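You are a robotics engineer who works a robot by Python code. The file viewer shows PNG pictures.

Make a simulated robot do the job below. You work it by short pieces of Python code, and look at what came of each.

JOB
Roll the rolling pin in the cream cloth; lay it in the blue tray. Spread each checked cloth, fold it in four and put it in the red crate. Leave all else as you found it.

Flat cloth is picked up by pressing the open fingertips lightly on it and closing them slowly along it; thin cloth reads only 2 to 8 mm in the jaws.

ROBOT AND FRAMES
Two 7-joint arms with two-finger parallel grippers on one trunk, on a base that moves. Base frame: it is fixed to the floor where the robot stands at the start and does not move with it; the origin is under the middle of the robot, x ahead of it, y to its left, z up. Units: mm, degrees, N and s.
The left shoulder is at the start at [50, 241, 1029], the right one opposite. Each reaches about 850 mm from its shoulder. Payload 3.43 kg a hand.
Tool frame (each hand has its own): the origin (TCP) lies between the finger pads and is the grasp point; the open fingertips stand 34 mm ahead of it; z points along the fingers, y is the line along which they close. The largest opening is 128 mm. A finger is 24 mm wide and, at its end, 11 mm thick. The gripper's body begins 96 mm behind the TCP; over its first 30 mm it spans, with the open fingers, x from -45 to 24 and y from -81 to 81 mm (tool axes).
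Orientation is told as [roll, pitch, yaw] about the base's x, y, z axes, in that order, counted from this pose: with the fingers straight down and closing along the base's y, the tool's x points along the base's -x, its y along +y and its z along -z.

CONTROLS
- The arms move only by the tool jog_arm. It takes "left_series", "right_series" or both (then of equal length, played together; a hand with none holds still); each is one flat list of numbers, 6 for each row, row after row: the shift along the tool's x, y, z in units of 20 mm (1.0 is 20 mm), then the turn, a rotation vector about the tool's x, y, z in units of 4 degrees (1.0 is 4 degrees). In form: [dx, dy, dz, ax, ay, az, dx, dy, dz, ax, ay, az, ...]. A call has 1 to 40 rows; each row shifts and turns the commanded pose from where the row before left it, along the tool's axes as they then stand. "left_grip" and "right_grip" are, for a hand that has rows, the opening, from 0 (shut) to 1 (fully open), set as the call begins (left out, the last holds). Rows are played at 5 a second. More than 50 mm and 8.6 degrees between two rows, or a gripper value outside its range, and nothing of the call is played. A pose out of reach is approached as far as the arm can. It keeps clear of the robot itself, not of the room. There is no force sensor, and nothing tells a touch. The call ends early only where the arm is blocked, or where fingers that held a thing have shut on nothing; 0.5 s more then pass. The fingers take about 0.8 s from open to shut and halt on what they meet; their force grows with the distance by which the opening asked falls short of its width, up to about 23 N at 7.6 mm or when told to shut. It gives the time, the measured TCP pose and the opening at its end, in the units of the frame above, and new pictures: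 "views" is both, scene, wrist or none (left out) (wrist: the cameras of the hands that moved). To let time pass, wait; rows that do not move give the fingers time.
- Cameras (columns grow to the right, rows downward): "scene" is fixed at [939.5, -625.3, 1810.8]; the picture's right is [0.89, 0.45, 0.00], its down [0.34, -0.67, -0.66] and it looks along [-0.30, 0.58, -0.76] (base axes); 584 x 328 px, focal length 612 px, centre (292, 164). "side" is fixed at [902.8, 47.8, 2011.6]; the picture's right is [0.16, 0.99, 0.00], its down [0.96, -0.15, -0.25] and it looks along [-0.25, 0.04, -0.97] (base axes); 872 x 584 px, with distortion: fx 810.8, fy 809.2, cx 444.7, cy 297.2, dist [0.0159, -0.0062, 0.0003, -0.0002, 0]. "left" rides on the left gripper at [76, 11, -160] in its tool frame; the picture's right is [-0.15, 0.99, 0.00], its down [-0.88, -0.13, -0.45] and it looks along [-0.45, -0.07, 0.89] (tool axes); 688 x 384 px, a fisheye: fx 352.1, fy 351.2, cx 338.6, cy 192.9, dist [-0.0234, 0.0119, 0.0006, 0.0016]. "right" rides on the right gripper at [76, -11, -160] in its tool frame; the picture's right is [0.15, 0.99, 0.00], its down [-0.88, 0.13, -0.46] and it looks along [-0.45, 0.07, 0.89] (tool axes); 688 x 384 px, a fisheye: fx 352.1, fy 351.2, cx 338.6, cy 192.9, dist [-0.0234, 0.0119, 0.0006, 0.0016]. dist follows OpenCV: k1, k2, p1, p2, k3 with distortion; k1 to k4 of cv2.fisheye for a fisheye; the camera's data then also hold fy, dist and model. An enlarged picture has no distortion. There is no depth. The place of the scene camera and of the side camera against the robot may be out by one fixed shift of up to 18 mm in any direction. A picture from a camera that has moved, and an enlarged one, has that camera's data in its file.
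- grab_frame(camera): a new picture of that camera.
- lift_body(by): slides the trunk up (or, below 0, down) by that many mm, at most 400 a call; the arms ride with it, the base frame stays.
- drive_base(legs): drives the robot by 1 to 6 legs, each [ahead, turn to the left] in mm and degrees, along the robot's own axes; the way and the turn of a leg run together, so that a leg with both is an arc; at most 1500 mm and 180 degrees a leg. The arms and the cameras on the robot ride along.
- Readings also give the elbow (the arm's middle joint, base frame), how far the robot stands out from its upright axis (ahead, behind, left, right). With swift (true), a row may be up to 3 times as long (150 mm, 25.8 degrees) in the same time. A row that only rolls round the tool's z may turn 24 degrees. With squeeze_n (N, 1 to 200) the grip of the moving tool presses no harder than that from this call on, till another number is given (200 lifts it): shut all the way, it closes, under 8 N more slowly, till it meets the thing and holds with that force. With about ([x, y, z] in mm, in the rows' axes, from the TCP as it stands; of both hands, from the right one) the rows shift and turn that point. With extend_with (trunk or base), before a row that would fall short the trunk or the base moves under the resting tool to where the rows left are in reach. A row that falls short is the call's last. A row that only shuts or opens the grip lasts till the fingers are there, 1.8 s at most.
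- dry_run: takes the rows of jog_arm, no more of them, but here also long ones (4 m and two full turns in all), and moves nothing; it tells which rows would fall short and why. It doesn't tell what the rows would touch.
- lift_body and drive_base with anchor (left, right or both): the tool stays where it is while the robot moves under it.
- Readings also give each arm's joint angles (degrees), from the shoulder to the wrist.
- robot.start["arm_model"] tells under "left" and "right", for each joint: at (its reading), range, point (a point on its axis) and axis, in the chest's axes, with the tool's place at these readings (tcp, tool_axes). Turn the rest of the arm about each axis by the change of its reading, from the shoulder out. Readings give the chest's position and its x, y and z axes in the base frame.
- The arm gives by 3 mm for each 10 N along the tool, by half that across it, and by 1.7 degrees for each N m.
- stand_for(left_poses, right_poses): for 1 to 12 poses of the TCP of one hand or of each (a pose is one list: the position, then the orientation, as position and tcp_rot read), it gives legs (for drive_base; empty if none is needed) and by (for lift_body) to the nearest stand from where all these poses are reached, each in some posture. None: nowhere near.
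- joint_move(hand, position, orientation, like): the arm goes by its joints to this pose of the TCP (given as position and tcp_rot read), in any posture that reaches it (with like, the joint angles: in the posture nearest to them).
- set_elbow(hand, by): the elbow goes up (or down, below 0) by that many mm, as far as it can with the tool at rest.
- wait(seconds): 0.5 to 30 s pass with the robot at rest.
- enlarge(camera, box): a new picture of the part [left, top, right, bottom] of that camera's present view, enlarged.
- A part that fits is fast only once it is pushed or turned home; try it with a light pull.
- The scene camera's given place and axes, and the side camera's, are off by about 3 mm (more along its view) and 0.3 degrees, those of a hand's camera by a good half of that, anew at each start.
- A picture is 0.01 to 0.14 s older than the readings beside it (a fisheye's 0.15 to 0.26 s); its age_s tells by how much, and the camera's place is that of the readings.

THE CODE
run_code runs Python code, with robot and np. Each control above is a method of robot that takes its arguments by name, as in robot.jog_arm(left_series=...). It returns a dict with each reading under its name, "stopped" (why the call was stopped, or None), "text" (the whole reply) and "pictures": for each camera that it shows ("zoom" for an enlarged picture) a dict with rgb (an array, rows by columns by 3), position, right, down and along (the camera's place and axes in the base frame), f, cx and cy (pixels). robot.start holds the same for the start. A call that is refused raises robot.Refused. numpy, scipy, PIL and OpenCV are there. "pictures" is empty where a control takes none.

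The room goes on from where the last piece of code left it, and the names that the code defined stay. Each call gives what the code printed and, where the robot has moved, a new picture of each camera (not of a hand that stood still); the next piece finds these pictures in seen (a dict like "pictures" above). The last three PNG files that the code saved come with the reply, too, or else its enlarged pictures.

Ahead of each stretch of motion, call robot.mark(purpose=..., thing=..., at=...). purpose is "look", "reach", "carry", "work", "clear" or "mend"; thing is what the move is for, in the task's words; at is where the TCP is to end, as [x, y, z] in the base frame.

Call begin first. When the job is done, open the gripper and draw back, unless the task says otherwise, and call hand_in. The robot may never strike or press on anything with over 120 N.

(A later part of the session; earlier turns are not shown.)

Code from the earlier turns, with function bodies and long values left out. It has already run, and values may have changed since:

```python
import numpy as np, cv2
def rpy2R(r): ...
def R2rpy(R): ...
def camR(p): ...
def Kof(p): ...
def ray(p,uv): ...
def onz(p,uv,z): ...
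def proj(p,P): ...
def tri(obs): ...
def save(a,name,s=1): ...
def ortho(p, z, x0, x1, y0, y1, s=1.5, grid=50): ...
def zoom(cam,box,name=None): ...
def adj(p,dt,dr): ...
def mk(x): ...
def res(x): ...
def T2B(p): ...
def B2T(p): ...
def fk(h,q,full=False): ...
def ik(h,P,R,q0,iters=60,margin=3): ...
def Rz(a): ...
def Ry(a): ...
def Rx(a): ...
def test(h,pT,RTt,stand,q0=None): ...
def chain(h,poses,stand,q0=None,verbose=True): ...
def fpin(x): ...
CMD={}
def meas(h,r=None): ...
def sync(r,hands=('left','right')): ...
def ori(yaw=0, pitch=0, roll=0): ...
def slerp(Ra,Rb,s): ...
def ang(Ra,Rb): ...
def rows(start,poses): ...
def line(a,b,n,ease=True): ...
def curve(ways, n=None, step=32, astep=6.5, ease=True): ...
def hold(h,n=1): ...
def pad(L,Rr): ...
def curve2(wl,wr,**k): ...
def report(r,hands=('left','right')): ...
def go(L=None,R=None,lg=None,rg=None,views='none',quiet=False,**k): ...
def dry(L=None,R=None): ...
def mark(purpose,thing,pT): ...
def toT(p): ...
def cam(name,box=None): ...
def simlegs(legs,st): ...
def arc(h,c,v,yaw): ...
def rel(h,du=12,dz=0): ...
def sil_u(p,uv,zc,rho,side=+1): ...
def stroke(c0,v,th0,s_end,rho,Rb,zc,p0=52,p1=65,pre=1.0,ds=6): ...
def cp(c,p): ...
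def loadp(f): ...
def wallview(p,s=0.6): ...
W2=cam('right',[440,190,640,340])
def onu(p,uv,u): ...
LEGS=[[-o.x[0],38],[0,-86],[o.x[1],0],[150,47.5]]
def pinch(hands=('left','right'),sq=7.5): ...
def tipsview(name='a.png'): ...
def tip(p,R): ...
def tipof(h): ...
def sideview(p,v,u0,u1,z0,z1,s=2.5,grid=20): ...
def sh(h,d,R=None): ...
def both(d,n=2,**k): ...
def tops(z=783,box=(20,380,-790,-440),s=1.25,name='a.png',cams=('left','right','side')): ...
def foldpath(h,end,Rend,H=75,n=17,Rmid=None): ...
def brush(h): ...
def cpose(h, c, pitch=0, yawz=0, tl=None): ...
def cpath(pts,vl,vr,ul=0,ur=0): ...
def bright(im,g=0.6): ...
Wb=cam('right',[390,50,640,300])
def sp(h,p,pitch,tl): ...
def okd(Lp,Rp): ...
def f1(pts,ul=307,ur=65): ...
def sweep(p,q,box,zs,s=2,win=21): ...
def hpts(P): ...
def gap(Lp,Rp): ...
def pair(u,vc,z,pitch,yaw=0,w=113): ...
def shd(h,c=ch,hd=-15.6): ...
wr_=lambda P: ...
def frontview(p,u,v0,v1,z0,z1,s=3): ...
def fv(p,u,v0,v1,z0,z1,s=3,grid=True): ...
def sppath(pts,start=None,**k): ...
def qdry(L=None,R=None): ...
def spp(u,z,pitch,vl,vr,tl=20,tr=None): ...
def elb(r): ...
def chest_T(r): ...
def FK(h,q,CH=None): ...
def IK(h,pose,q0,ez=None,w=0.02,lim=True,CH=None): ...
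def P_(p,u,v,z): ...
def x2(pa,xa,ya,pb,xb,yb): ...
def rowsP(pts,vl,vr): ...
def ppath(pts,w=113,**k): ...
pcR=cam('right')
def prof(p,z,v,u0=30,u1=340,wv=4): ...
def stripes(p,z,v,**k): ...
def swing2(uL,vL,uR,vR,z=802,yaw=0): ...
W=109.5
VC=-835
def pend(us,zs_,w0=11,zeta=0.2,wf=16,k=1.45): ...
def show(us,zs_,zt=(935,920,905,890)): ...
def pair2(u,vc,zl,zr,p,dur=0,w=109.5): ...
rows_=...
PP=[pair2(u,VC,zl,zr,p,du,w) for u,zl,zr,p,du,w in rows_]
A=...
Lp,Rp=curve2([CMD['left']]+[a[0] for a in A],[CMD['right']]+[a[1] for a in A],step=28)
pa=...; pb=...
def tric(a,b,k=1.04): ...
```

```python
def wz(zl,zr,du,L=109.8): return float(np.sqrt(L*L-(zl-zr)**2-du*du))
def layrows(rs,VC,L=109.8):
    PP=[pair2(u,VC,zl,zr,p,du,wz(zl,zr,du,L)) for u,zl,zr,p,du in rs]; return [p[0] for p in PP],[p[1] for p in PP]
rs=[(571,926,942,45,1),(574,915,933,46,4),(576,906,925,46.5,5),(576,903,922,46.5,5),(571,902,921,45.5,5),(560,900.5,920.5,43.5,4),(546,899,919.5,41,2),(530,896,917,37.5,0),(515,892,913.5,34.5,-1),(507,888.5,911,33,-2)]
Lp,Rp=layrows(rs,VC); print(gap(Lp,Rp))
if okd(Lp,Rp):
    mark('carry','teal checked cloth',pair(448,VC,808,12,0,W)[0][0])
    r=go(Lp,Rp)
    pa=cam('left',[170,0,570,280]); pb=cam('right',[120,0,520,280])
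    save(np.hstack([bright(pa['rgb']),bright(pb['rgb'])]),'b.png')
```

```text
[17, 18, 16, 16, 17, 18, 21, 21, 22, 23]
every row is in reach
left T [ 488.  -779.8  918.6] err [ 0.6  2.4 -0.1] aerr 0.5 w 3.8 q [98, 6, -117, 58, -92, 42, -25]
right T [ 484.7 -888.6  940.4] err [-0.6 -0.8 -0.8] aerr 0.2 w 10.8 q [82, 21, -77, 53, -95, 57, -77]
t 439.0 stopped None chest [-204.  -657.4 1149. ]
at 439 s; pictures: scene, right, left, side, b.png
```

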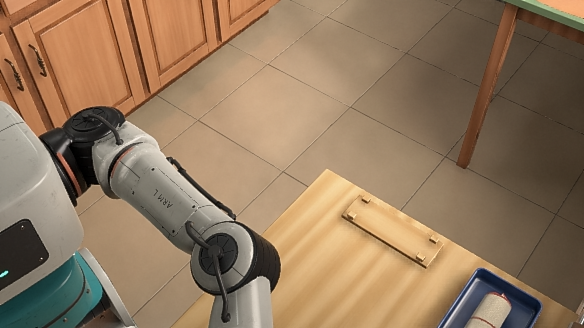

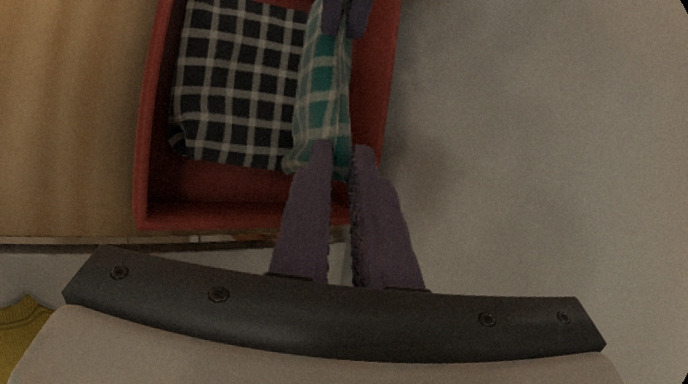

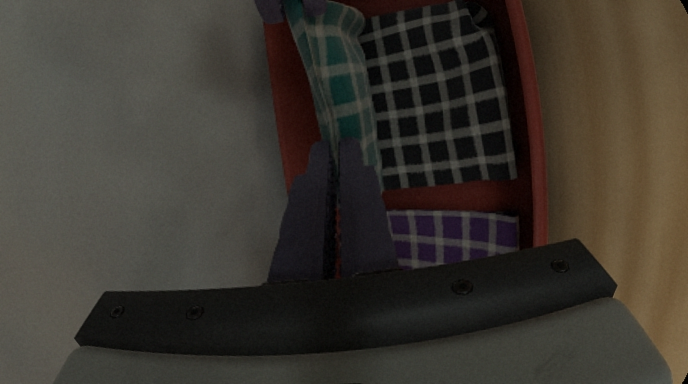

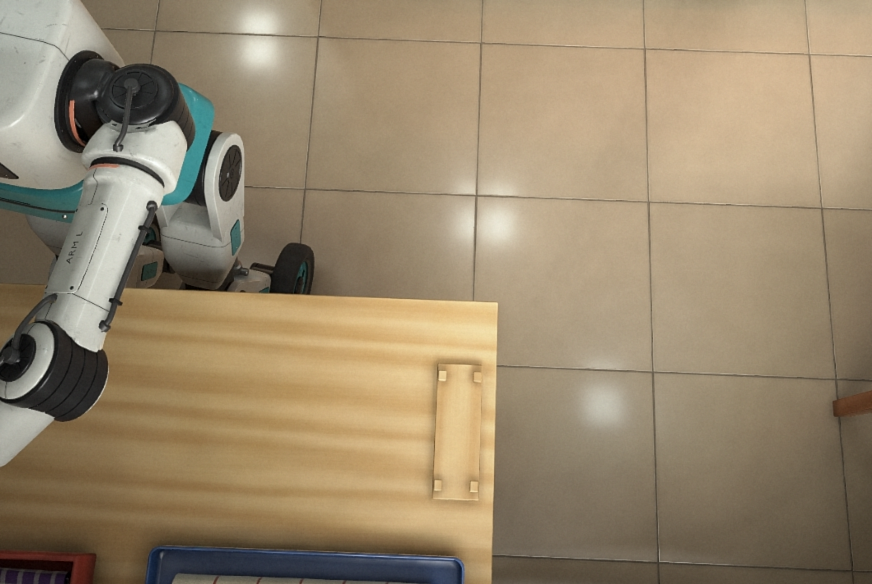

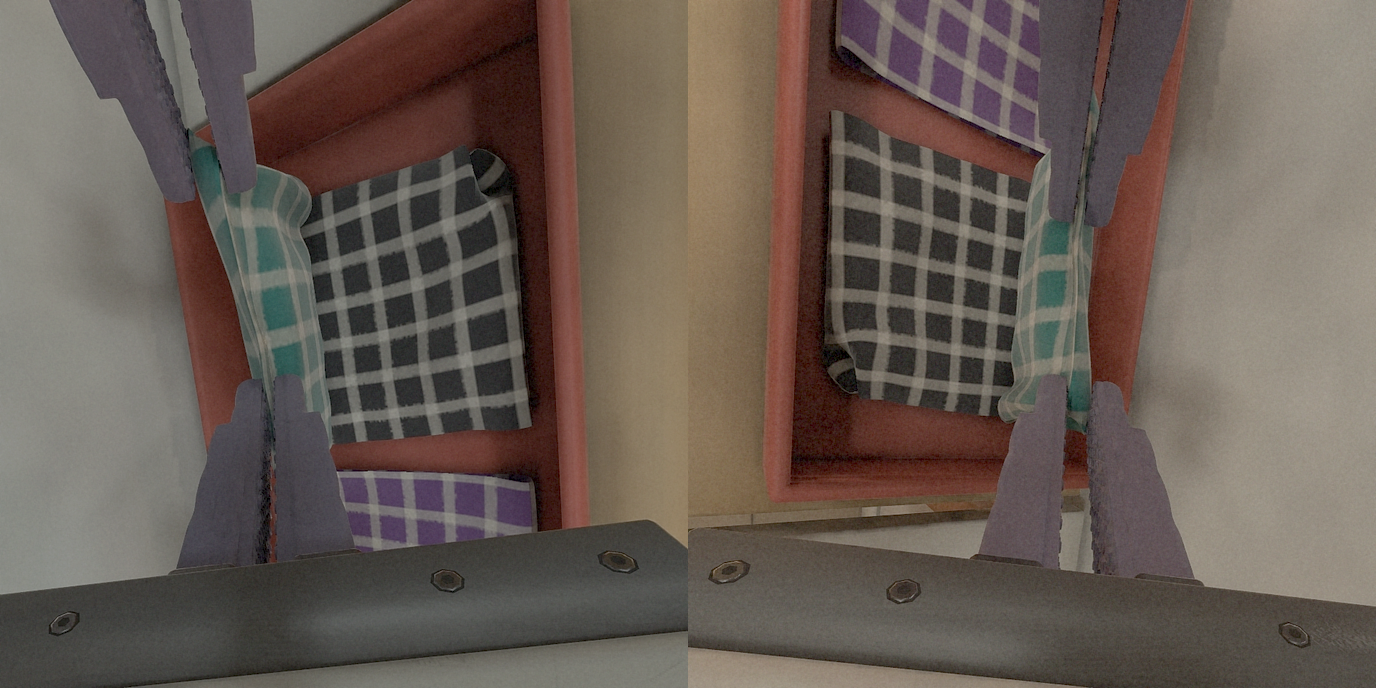

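```python
rs=[(499,884,906,31,-3),(486,872,896,27,-5),(473,856,880,22.5,-7),(462,837,857,18,-8),(455,821,833,13.5,-8),(452,812.5,817,11,-8),(451,810,811,10,-8)]
Lp,Rp=layrows(rs,VC); print(gap(Lp,Rp))
if okd(Lp,Rp):
    r=go(Lp,Rp)
    pa=cam('left',[130,0,530,260]); pb=cam('right',[150,0,550,260])
    save(np.hstack([ortho(dict(p,rgb=bright(p['rgb'])),808,400,620,-950,-700,s=2.5,grid=50) for p in (pa,pb)]),'a.png')
    save(np.hstack([bright(pa['rgb']),bright(pb['rgb'])]),'b.png')
```

```text
[22, 19, 17, 19, 15, 11, 10]
every row is in reach
left T [ 444.7 -779.2  844.8] err [-0.   2.  -0.7] aerr 0.6 w 3.8 q [86, -1, -106, 35, -72, 59, -49]
right T [ 436.3 -889.6  846.8] err [-0.5 -0.7  0.3] aerr 0.3 w 10.8 q [80, 6, -78, 24, -87, 74, -88]
t 440.8 stopped None chest [-204.3 -657.7 1149. ]
at 441 s; pictures: scene, right, left, side, a.png, b.png
```

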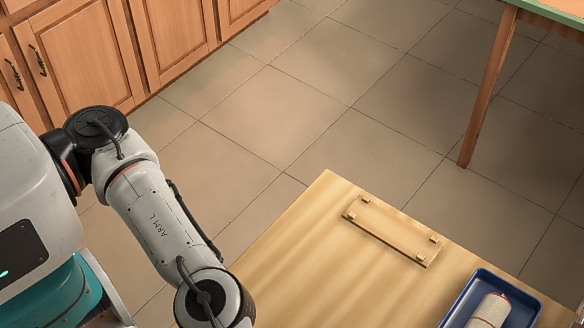

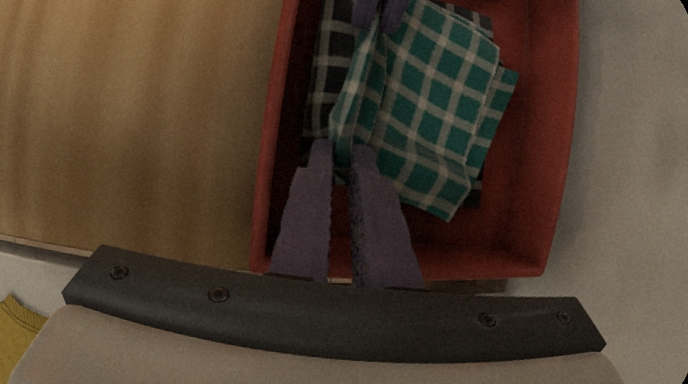

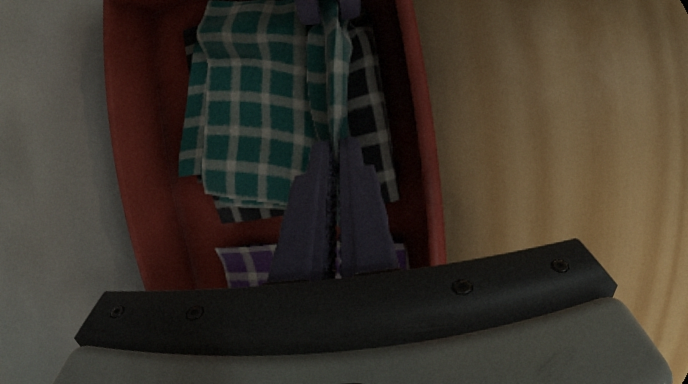

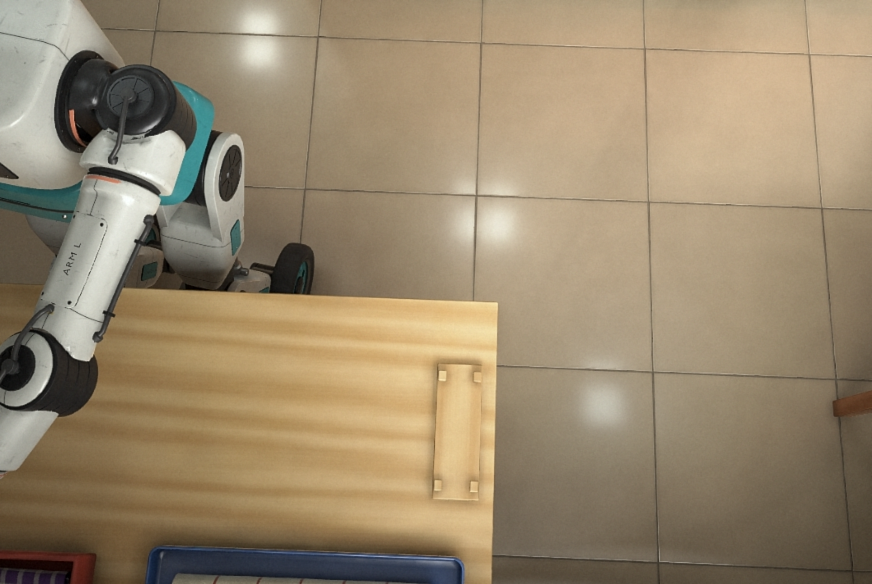

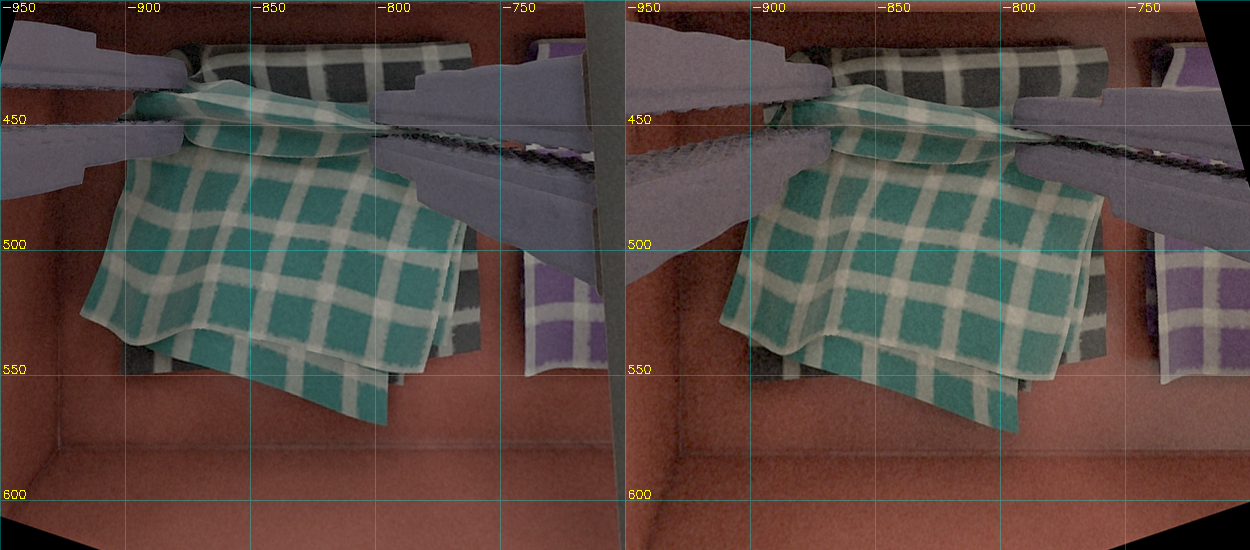

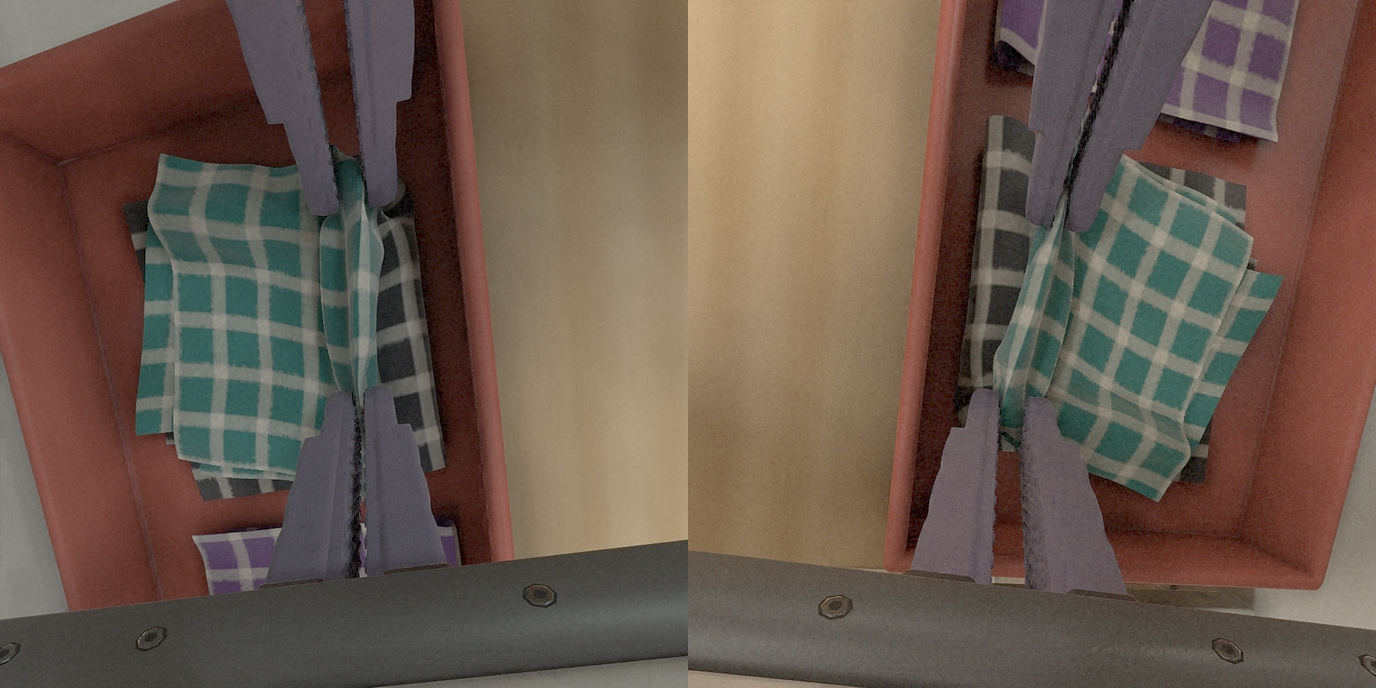

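```python
rs=[(447,814,815,11,-6),(442,818,819.5,11.5,-4),(440,818,820,12,-2.5)]
Lp,Rp=layrows(rs,VC)
rs2=[(439.5,818,820,12,-2),(439,818,820,12,-1.5),(439,818,820,12,-1.5)]
L2,R2=layrows(rs2,VC)
PP=[pair2(u,VC,z,z+1,p,0,w) for u,z,p,w in [(436,825,12,111),(431,838,12,115),(428,856,12,121),(427,876,13,127),(427,888,14,130)]]
L3,R3=[p[0] for p in PP],[p[1] for p in PP]
if okd(Lp+L2+L3,Rp+R2+R3):
    r=go(Lp,Rp,quiet=True)
    mark('clear','teal checked cloth',L3[-1][0])
    r=go(L2,R2,lg=21,rg=23,squeeze_n=200)
    r=go(L3,R3)
    pa=cam('left',[130,0,530,260]); pb=cam('right',[150,0,550,260])
    save(np.hstack([ortho(dict(p,rgb=bright(p['rgb'])),810,390,610,-950,-700,s=2.5,grid=50) for p in (pa,pb)]),'a.png')
    save(np.hstack([bright(pa['rgb']),bright(pb['rgb'])]),'b.png')
```

```text
every row is in reach
left T [ 432.3 -778.3  853.1] err [ 0.8  2.7 -0.2] aerr 0.6 w 20.8 q [89, 4, -108, 47, -75, 56, -40]
right T [ 429.7 -889.8  855.6] err [-0.3 -0.8  0.3] aerr 0.2 w 22.7 q [79, 13, -78, 38, -88, 72, -82]
t 444.4 stopped None chest [-204.2 -657.5 1149. ]
left T [ 418.4 -768.5  923.2] err [0.1 2.4 0.2] aerr 0.3 w 20.8 q [100, 10, -110, 61, -75, 56, -32]
right T [ 417.3 -900.4  924.9] err [-1.  -1.3  0.9] aerr 0.2 w 22.7 q [84, 21, -78, 52, -88, 76, -74]
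t 445.9 stopped None chest [-204.2 -657.5 1149.5]
at 446 s; pictures: scene, right, left, side, a.png, b.png
```

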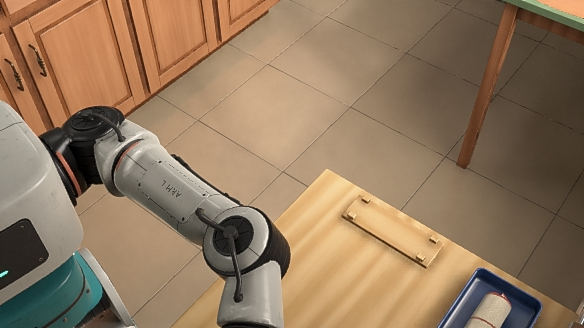

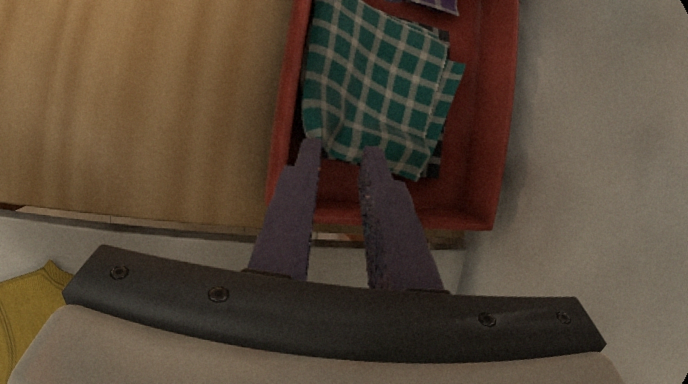

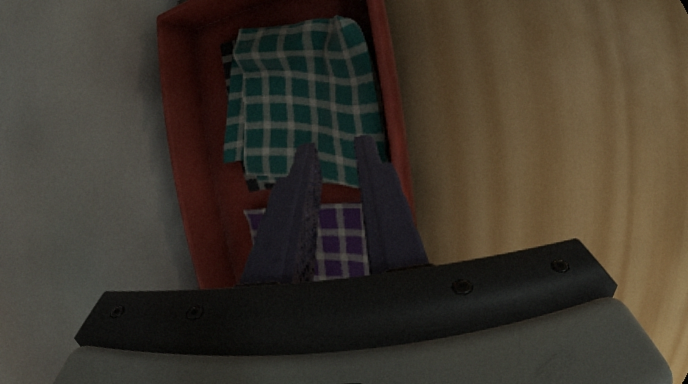

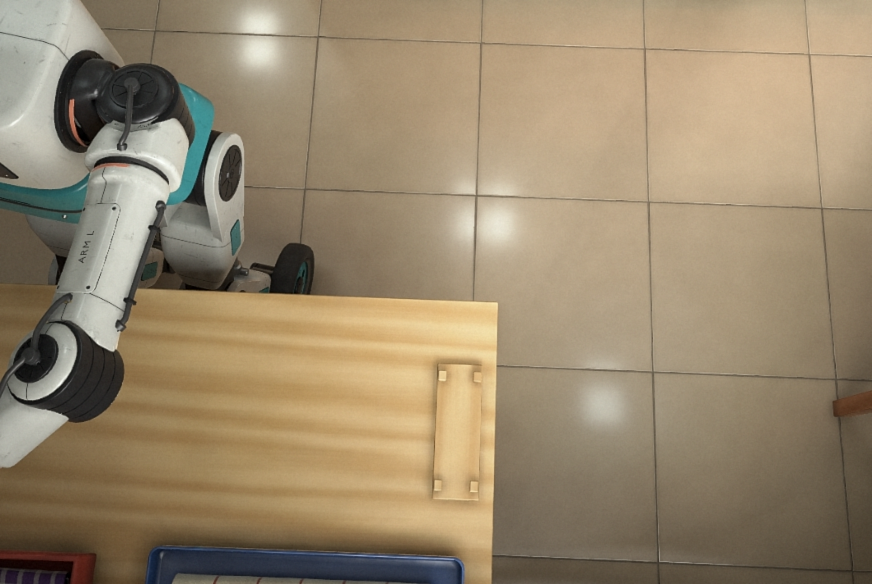

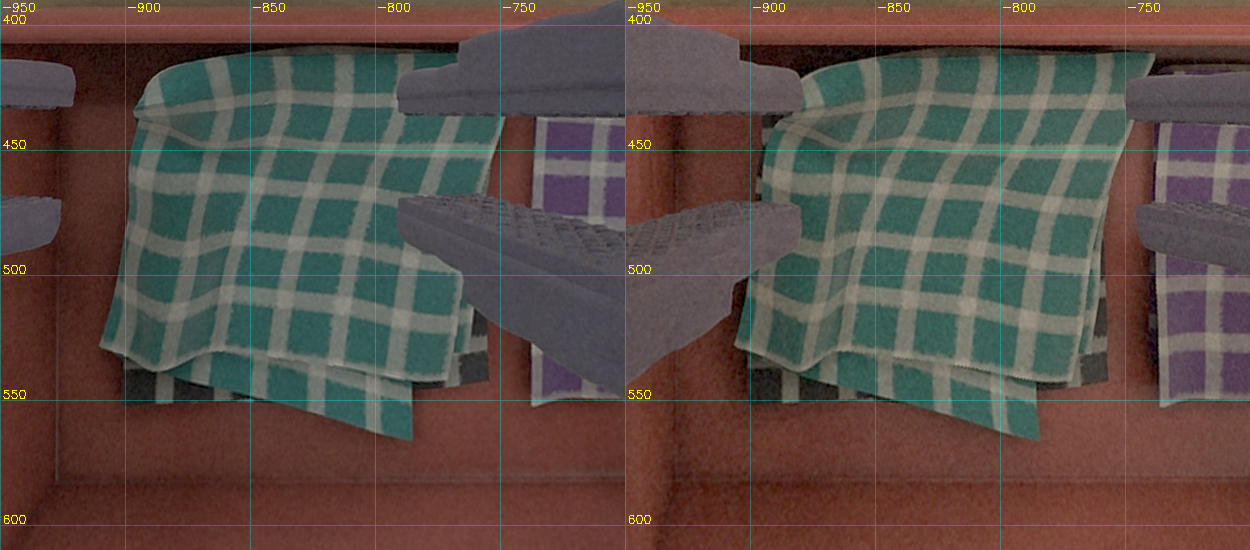

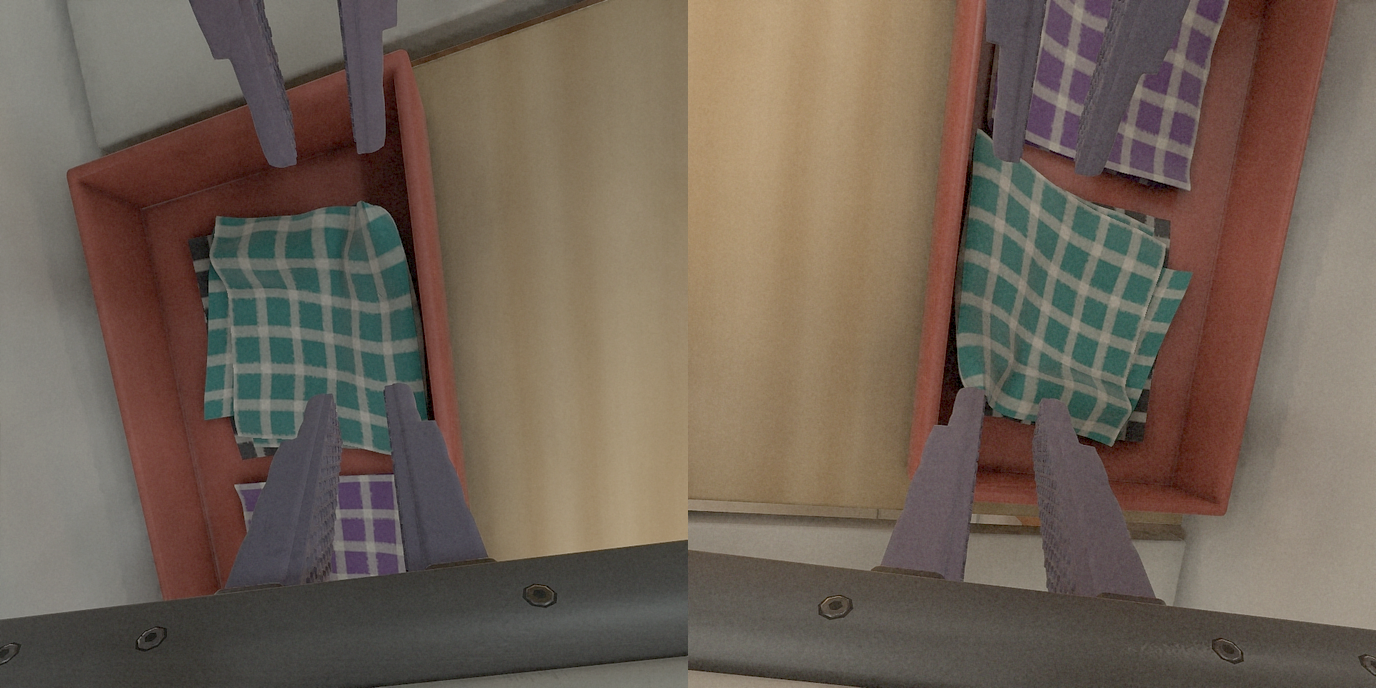

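```python
def pic_of(W):
    return W if isinstance(W,dict) else W[0]
for nm in ('W2','W4','Wb'):
    X=globals()[nm]; print(nm,type(X), (X['rgb'].shape,np.round(X['position'])) if isinstance(X,dict) else [(x['rgb'].shape,np.round(x['position'])) for x in X])
save(np.hstack([bright(pic_of(globals()[n])['rgb']) for n in ('W2','Wb')]) if pic_of(W2)['rgb'].shape[0]==pic_of(Wb)['rgb'].shape[0] else bright(pic_of(Wb)['rgb']),'a.png')
CH=chest_T(r); print(CH)
qL0=np.array(r['left_joint angles']); qR0=np.array(r['right_joint angles'])
def chest(u,v,z,hd): return (np.array([u,v,z],float),Rz(hd))
def test(ch,tl,tr,pitch,cl=(538,-341,1121),cr=(530,-567,1121),seedL=None,seedR=None):
    out=[]
    for h,c,t,seed in (('left',cl,tl,seedL),('right',cr,tr,seedR)):
        best=None
        for s in ([seed] if seed is not None else [[60,20,-60,60,-150,60,0],[40,40,-40,70,-100,90,60],[50,30,-80,50,100,-80,-100]]):
            q,e,el=IK(h,sp(h,c,pitch,t),np.array(s,float),CH=ch)
            if best is None or e<best[1]: best=(q,e,el)
        out.append(best)
    return out
for hd in (0,6,12):
  for tl,tr in ((20,22),(28,22),(20,30)):
    o=test(chest(-204,-657,1130,hd),tl,tr,135)
    print(hd,tl,tr,[(np.round(q).astype(int).tolist(),round(e,1),np.round(el).tolist()) for q,e,el in o])
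```

```text
W2 <class 'dict'> ((688, 688, 3), array([  85., -656.,  989.]))
W4 <class 'dict'> ((688, 688, 3), array([  97., -895.,  990.]))
Wb <class 'dict'> ((688, 688, 3), array([  36., -687., 1297.]))
(array([-204.2, -657.5, 1149.5]), array([[ 1. ,  0.2,  0. ],
       [-0.2,  1. ,  0. ],
       [ 0. , -0. ,  1. ]]))
0 20 22 [([45, 15, 8, 49, -36, 53, 130], np.float64(0.0), [70.0, -333.0, 932.0]), ([49, -22, -7, 40, 161, -40, -97], np.float64(0.0), [74.0, -780.0, 955.0])]
0 28 22 [([51, 19, 6, 39, -39, 62, 133], np.float64(0.0), [85.0, -312.0, 961.0]), ([49, -22, -7, 40, 161, -40, -97], np.float64(0.0), [74.0, -780.0, 955.0])]
0 20 30 [([45, 15, 8, 49, -36, 53, 130], np.float64(0.0), [70.0, -333.0, 932.0]), ([49, -22, 2, 44, -46, 41, 103], np.float64(0.0), [75.0, -783.0, 955.0])]
6 20 22 [([54, 9, 7, 36, -39, 58, 127], np.float64(0.0), [72.0, -337.0, 964.0]), ([42, -23, 6, 53, -40, 38, 95], np.float64(0.0), [64.0, -752.0, 931.0])]
6 28 22 [([65, 16, -21, 16, 164, -69, -58], np.float64(0.0), [91.0, -304.0, 1021.0]), ([42, -23, 6, 53, -40, 38, 95], np.float64(0.0), [64.0, -752.0, 931.0])]
6 20 30 [([54, 9, 7, 36, -39, 58, 127], np.float64(0.0), [72.0, -337.0, 964.0]), ([43, -10, -11, 56, 153, -32, -81], np.float64(0.0), [86.0, -810.0, 921.0])]
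12 20 22 [([70, 7, -56, 8, -155, -67, -67], np.float64(2.3), [79.0, -329.0, 1035.0]), ([37, -20, 9, 64, -44, 34, 99], np.float64(0.0), [64.0, -743.0, 910.0])]
12 28 22 [([72, 10, -61, 8, -158, -69, -62], np.float64(9.9), [77.0, -315.0, 1044.0]), ([37, -20, 9, 64, -44, 34, 99], np.float64(0.0), [64.0, -743.0, 910.0])]
12 20 30 [([70, 7, -56, 8, -155, -67, -67], np.float64(2.3), [79.0, -329.0, 1035.0]), ([38, -5, -8, 66, 150, -28, -78], np.float64(0.0), [90.0, -811.0, 899.0])]
at 446 s; pictures: a.png
```

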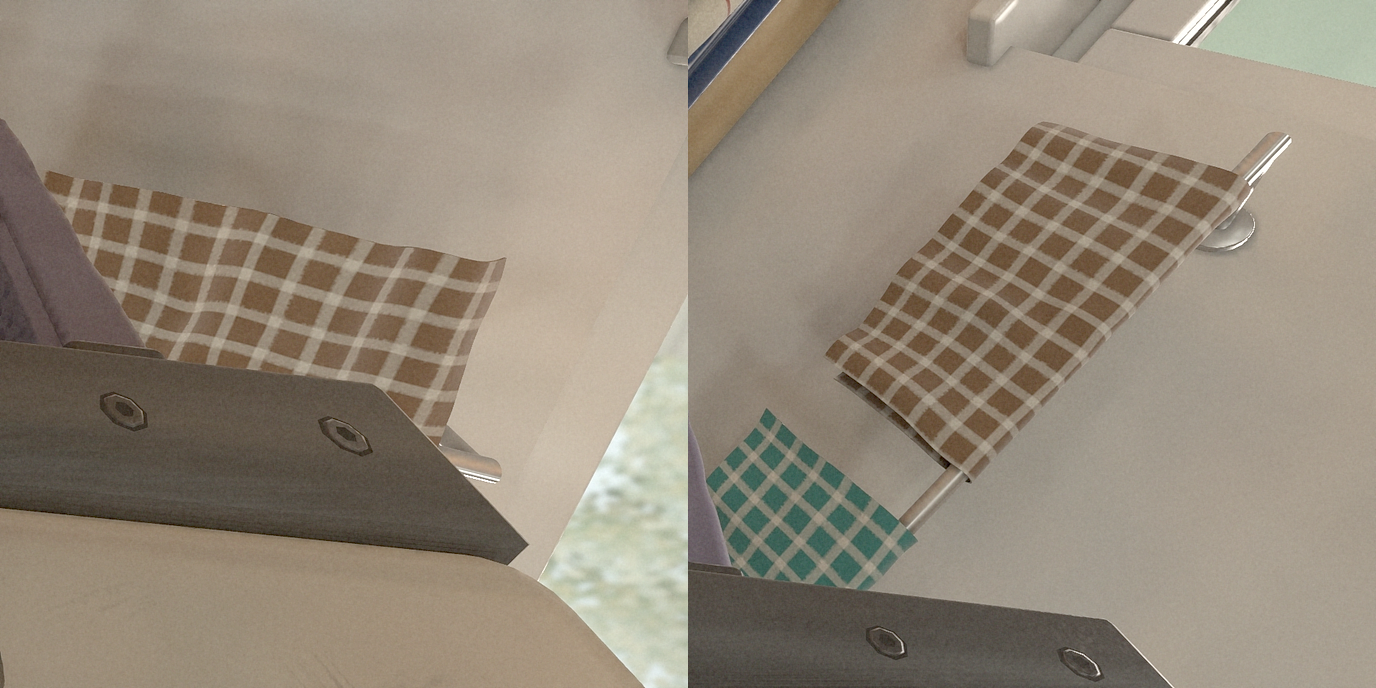

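```python
ps_=cam('side'); 
for z in (60,100): 
    w_=onz(ps_,[(293,268),(298,245)],z); print(np.round(w_), np.round((w_-CH[0])@CH[1]))
for u in (-229,-215):
    o=test(chest(u,-653,1150,0),22,24,135)
    print(u,[(np.round(q).astype(int).tolist(),round(e,1),np.round(el).tolist()) for q,e,el in o])
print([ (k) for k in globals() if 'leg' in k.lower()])
```

```text
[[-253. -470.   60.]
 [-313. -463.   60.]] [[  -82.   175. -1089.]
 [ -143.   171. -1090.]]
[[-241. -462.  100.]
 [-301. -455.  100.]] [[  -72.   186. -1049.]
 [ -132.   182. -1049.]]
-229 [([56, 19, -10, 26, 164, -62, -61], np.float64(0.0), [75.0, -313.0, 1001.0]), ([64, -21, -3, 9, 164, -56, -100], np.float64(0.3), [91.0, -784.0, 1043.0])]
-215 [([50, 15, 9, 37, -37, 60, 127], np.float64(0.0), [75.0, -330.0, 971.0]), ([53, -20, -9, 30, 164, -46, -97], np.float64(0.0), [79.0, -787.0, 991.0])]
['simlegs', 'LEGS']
at 446 s; pictures: none, as the robot has not moved
```

```python
save(bright(pcR['rgb'][:120,:480]),'a.png',2.5)
print(LEGS)
print('leg foot',np.round(onz(pcR,[(195,5),(196,14)],0)))
print('wheel',np.round(onz(pcR,[(345,22),(385,40),(402,25),(360,0)],80)))
```

```text
[[np.float64(-230.746571902092), 38], [0, -86], [np.float64(139.94891672822797), 0], [150, 47.5]]
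leg foot [[  -48. -1002.     0.]
 [  -19.  -996.     0.]]
wheel [[ -30. -546.   80.]
 [   4. -421.   80.]
 [ -51. -377.   80.]
 [-102. -514.   80.]]
at 446 s; pictures: a.png
```

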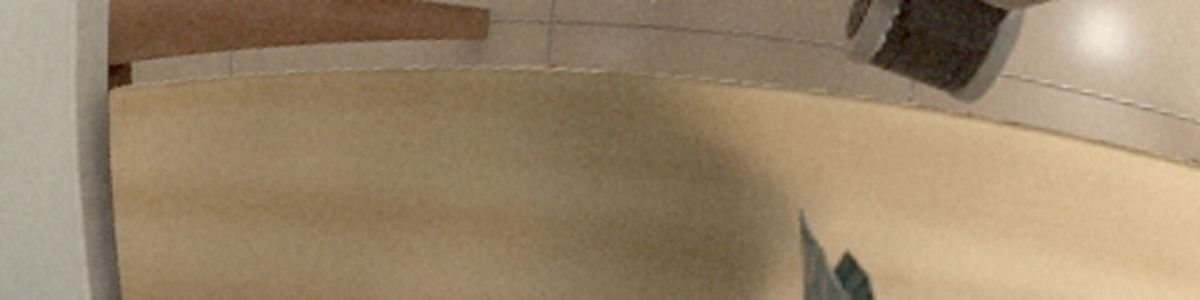

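```python
mark('reach','brown checked cloth',np.array([500,-341,1100.]))
r=robot.drive_base(legs=[[0,11.5]])
sync(r); report(r); CH=chest_T(r); print(np.round(CH[0],1),np.degrees(np.arctan2(CH[1][1,0],CH[1][0,0])))
for h in ('left','right'): print(h,np.round(tipof(h),1))
pa=cam('left'); pb=cam('right')
save(np.hstack([bright(pa['rgb']),bright(pb['rgb'])]),'b.png')
```

```text
left T [ 427.8 -643.6  922.9] err [0. 0. 0.] aerr 0.0 w 20.8 q [99, 10, -110, 61, -75, 56, -32]
right T [ 453.1 -773.   924.3] err [0. 0. 0.] aerr 0.0 w 22.7 q [84, 21, -78, 52, -88, 76, -74]
t 447.1 stopped None chest [-204.3 -658.  1149.6]
[-204.3 -658.  1149.6] 0.8890683891020389
left [ 437.4 -652.2  891.5]
right [ 458.7 -761.1  892.9]
at 447 s; pictures: scene, right, left, side, b.png
```

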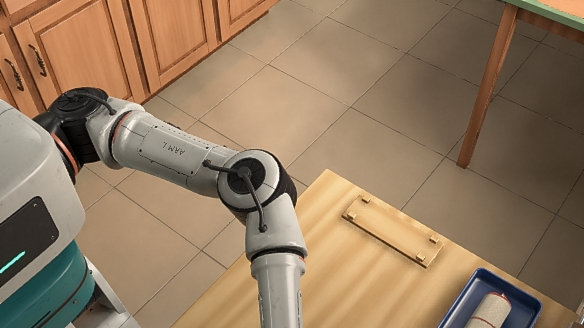

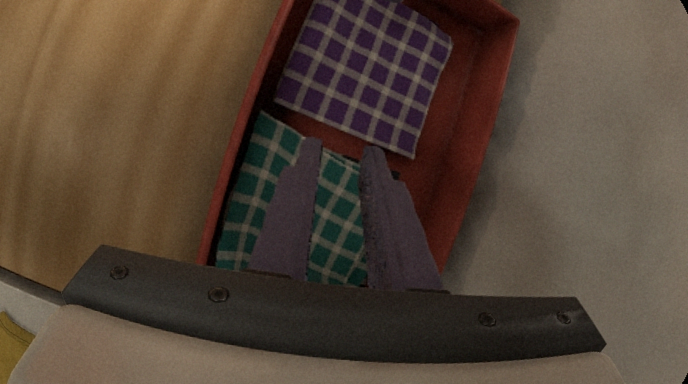

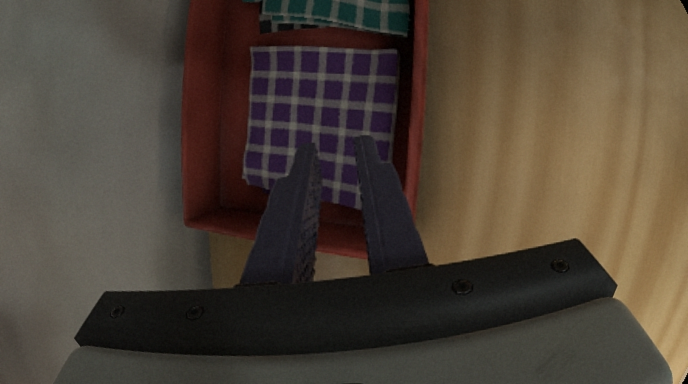

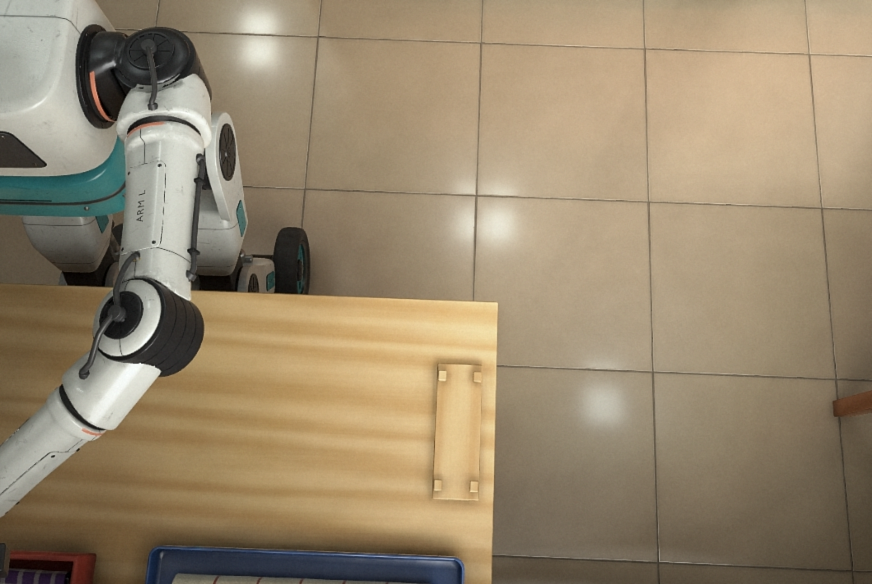

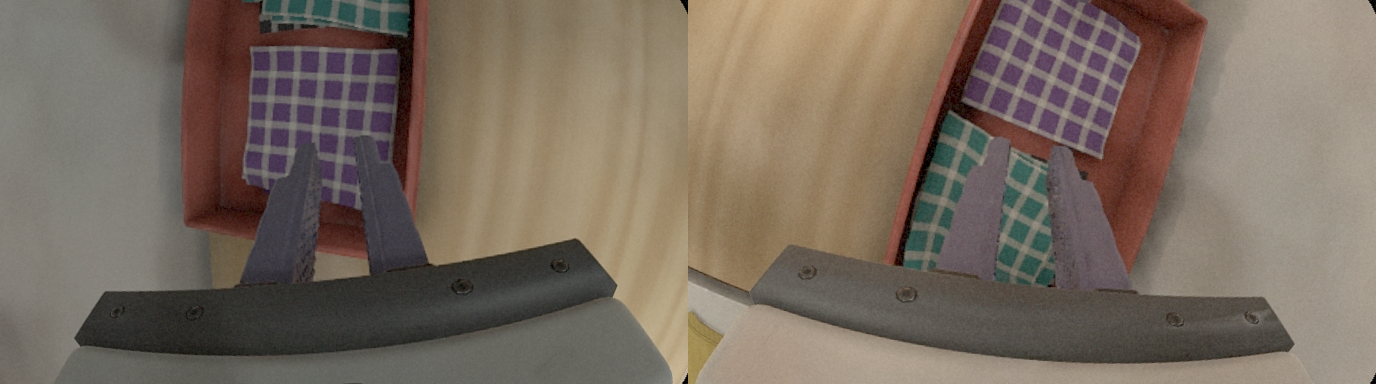

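```python
def follow(h,P,q0):
    q=np.array(q0,float); out=[]
    for p in P:
        q,e,el=IK(h,p,q,w=0.05); out.append((np.round(q).astype(int).tolist(),round(float(e),1),int(el[2])))
    return out
for tl1,tl2,tl3 in ((30,40,36),(24,28,26),(20,20,20)):
  for tr in (22,30):
    pts=[(425,935,42,-560,-720,tl1,tr),(412,1000,80,-430,-650,tl2,tr),(425,1035,100,-365,-610,tl3,tr),(470,1058,125,-325,-595,24,tr)]
    Lp,Rp=sppath(pts)
    L2,R2=sppath([(538,1121,135,-341,-567,22,tr)],start=(Lp[-1],Rp[-1]))
    R2=line(Rp[-1],sp('right',(530,-567,1121),135,tr),len(L2))
    print(tl1,tr,len(Lp),min(gap(Lp,Rp)),qdry(Lp+L2,Rp+R2)[:400])
```

```text
30 22 20 41 right hand would fall short: row 10, 11, 12, 13, 14, 15, 16, 17, 18, 19, 20, 21, 22, 23, 24 (row 10: joint 5 at its end (1 is at the shoulder); short by 9.0 mm and 4.0 degrees; the last pose is in reach with the trunk moved by -250.0 mm; with extend_with the robot looks for a place from which the rows are in reach)
30 30 20 45 right hand would fall short: row 11, 12, 13, 14, 15 (row 11: joint 5 at its end (1 is at the shoulder); short by 5.0 mm and 2.0 degrees; another posture of the arm reaches the last pose; with extend_with the robot looks for a place from which the rows are in reach)
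24 22 19 40 right hand would fall short: row 10, 11, 12, 13, 14, 15, 16, 17, 18, 19, 20, 21, 22, 23 (row 10: joint 5 at its end (1 is at the shoulder); short by 16.0 mm and 7.0 degrees; the last pose is in reach with the trunk moved by -250.0 mm; with extend_with the robot looks for a place from which the rows are in reach)
24 30 19 44 right hand would fall short: row 11, 12, 13, 14 (row 11: joint 5 at its end (1 is at the shoulder); short by 14.0 mm and 6.0 degrees; another posture of the arm reaches the last pose; with extend_with the robot looks for a place from which the rows are in reach)
20 22 18 39 right hand would fall short: row 9, 10, 11, 12, 13, 14, 15, 16, 17, 18, 19, 20, 21, 22 (row 9: joint 5 at its end (1 is at the shoulder); short by 10.0 mm and 4.0 degrees; the last pose is in reach with the trunk moved by -250.0 mm; with extend_with the robot looks for a place from which the rows are in reach)
20 30 18 43 right hand would fall short: row 10, 11, 12, 13 (row 10: joint 5 at its end (1 is at the shoulder); short by 6.0 mm and 2.0 degrees; another posture of the arm reaches the last pose; with extend_with the robot looks for a place from which the rows are in reach)
at 447 s; pictures: scene, side
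```

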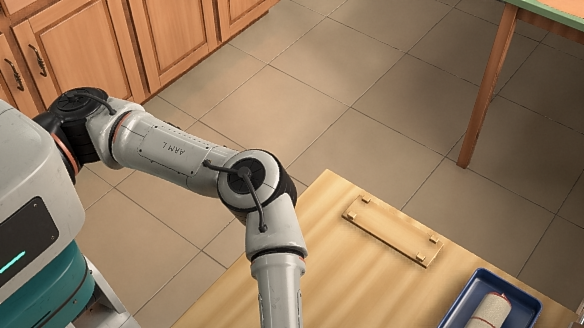

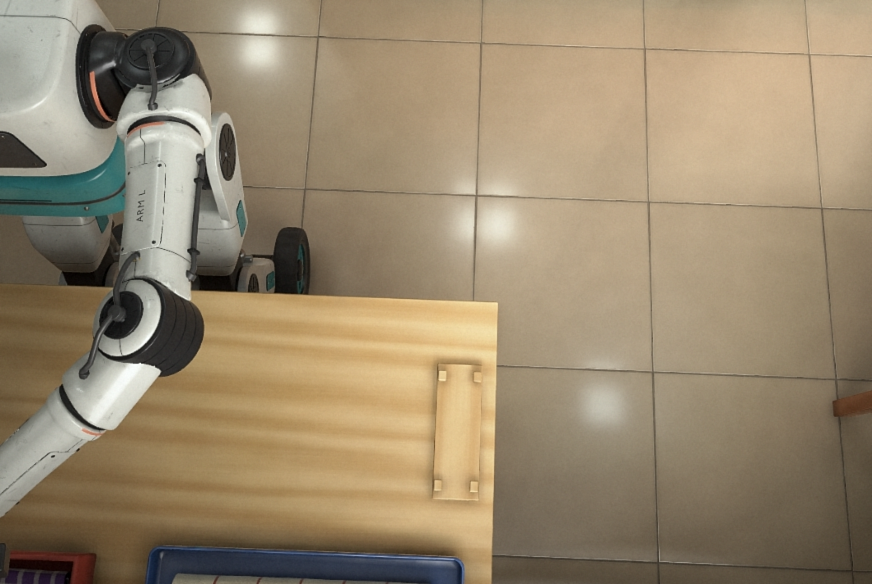

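```python
for (v1,v2,v3),(t1,t2,t3,t4,t5) in [((-750,-720,-670),(26,36,38,34,30)),((-750,-720,-670),(30,44,44,36,28)),((-730,-680,-630),(30,46,48,38,30)),((-750,-720,-670),(30,42,40,30,24))]:
    pts=[(425,935,42,-560,v1,20,t1),(412,1000,80,-430,v2,22,t2),(425,1035,102,-365,v3,22,t3),(470,1058,127,-325,-610,22,t4)]
    Lp,Rp=sppath(pts)
    L2=line(Lp[-1],sp('left',(538,-341,1121),135,22),5)
    R2=line(Rp[-1],sp('right',(530,-567,1121),135,t5),5)
    print((v1,v2,v3),(t1,t2,t3,t4,t5),len(Lp),min(gap(Lp,Rp)),qdry(Lp+L2,Rp+R2)[:300])
```

```text
(-750, -720, -670) (26, 36, 38, 34, 30) 19 45 every row is in reach
(-750, -720, -670) (30, 44, 44, 36, 28) 19 46 every row is in reach
(-730, -680, -630) (30, 46, 48, 38, 30) 19 43 every row is in reach
(-750, -720, -670) (30, 42, 40, 30, 24) 19 46 every row is in reach
at 447 s; pictures: scene, side
```

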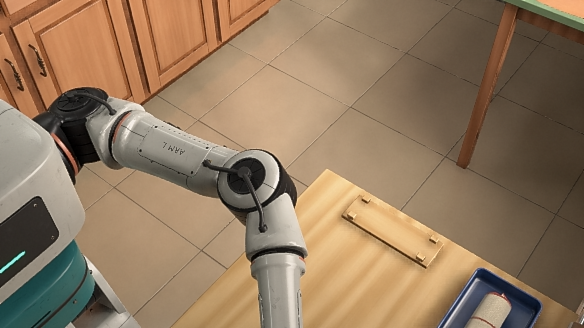

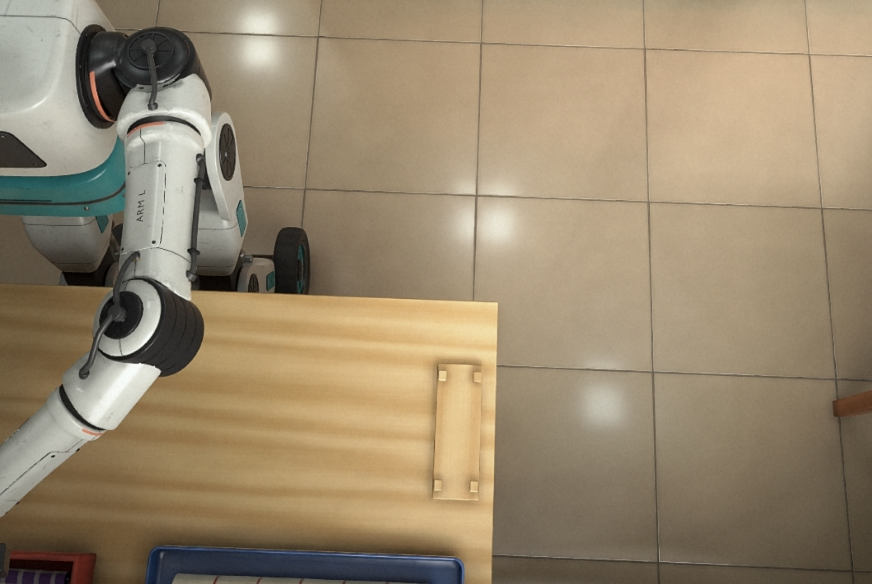

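```python
pts=[(425,935,42,-560,-750,20,30),(412,1000,80,-430,-720,22,42),(425,1035,102,-365,-670,22,40),(470,1058,127,-325,-610,22,31)]
Lp,Rp=sppath(pts)
k=15
print([np.round(p[0]+p[1][:,2]*34).tolist() for p in (Lp[k-1],Rp[k-1])])
Lp,Rp=sppath(pts[:2]+[(430,1038,106,-358,-661,22,39)])
L2,R2=sppath([(485,1066,131,-323,-600,22,30)],start=(Lp[-1],Rp[-1]))
if okd(Lp+L2,Rp+R2):
    mark('reach','brown checked cloth',sp('left',(538,-341,1121),135,22)[0])
    r=go(Lp,Rp,lg=26,rg=26); print(elb(r))
    BL1=cam('left',[170,0,520,280]); BR1=cam('right',[170,0,520,280])
    save(np.hstack([bright(BL1['rgb']),bright(BR1['rgb'])]),'b.png')
```

```text
[[430.0, -355.0, 1041.0], [432.0, -656.0, 1042.0]]
every row is in reach
left T [ 399.7 -344.2 1029. ] err [-0.   1.1 -0.3] aerr 0.1 w 25.7 q [12, 50, -16, 100, -159, -11, -65]
right T [ 405.2 -681.6 1031. ] err [0.6 0.8 0.3] aerr 0.2 w 25.7 q [29, 25, -39, 101, -165, 5, -77]
t 451.2 stopped None chest [-204.3 -657.6 1149.5]
{'left': array([-102., -183.,  952.]), 'right': array([    4., -1017.,   908.])}
at 451 s; pictures: scene, right, left, side, b.png
```

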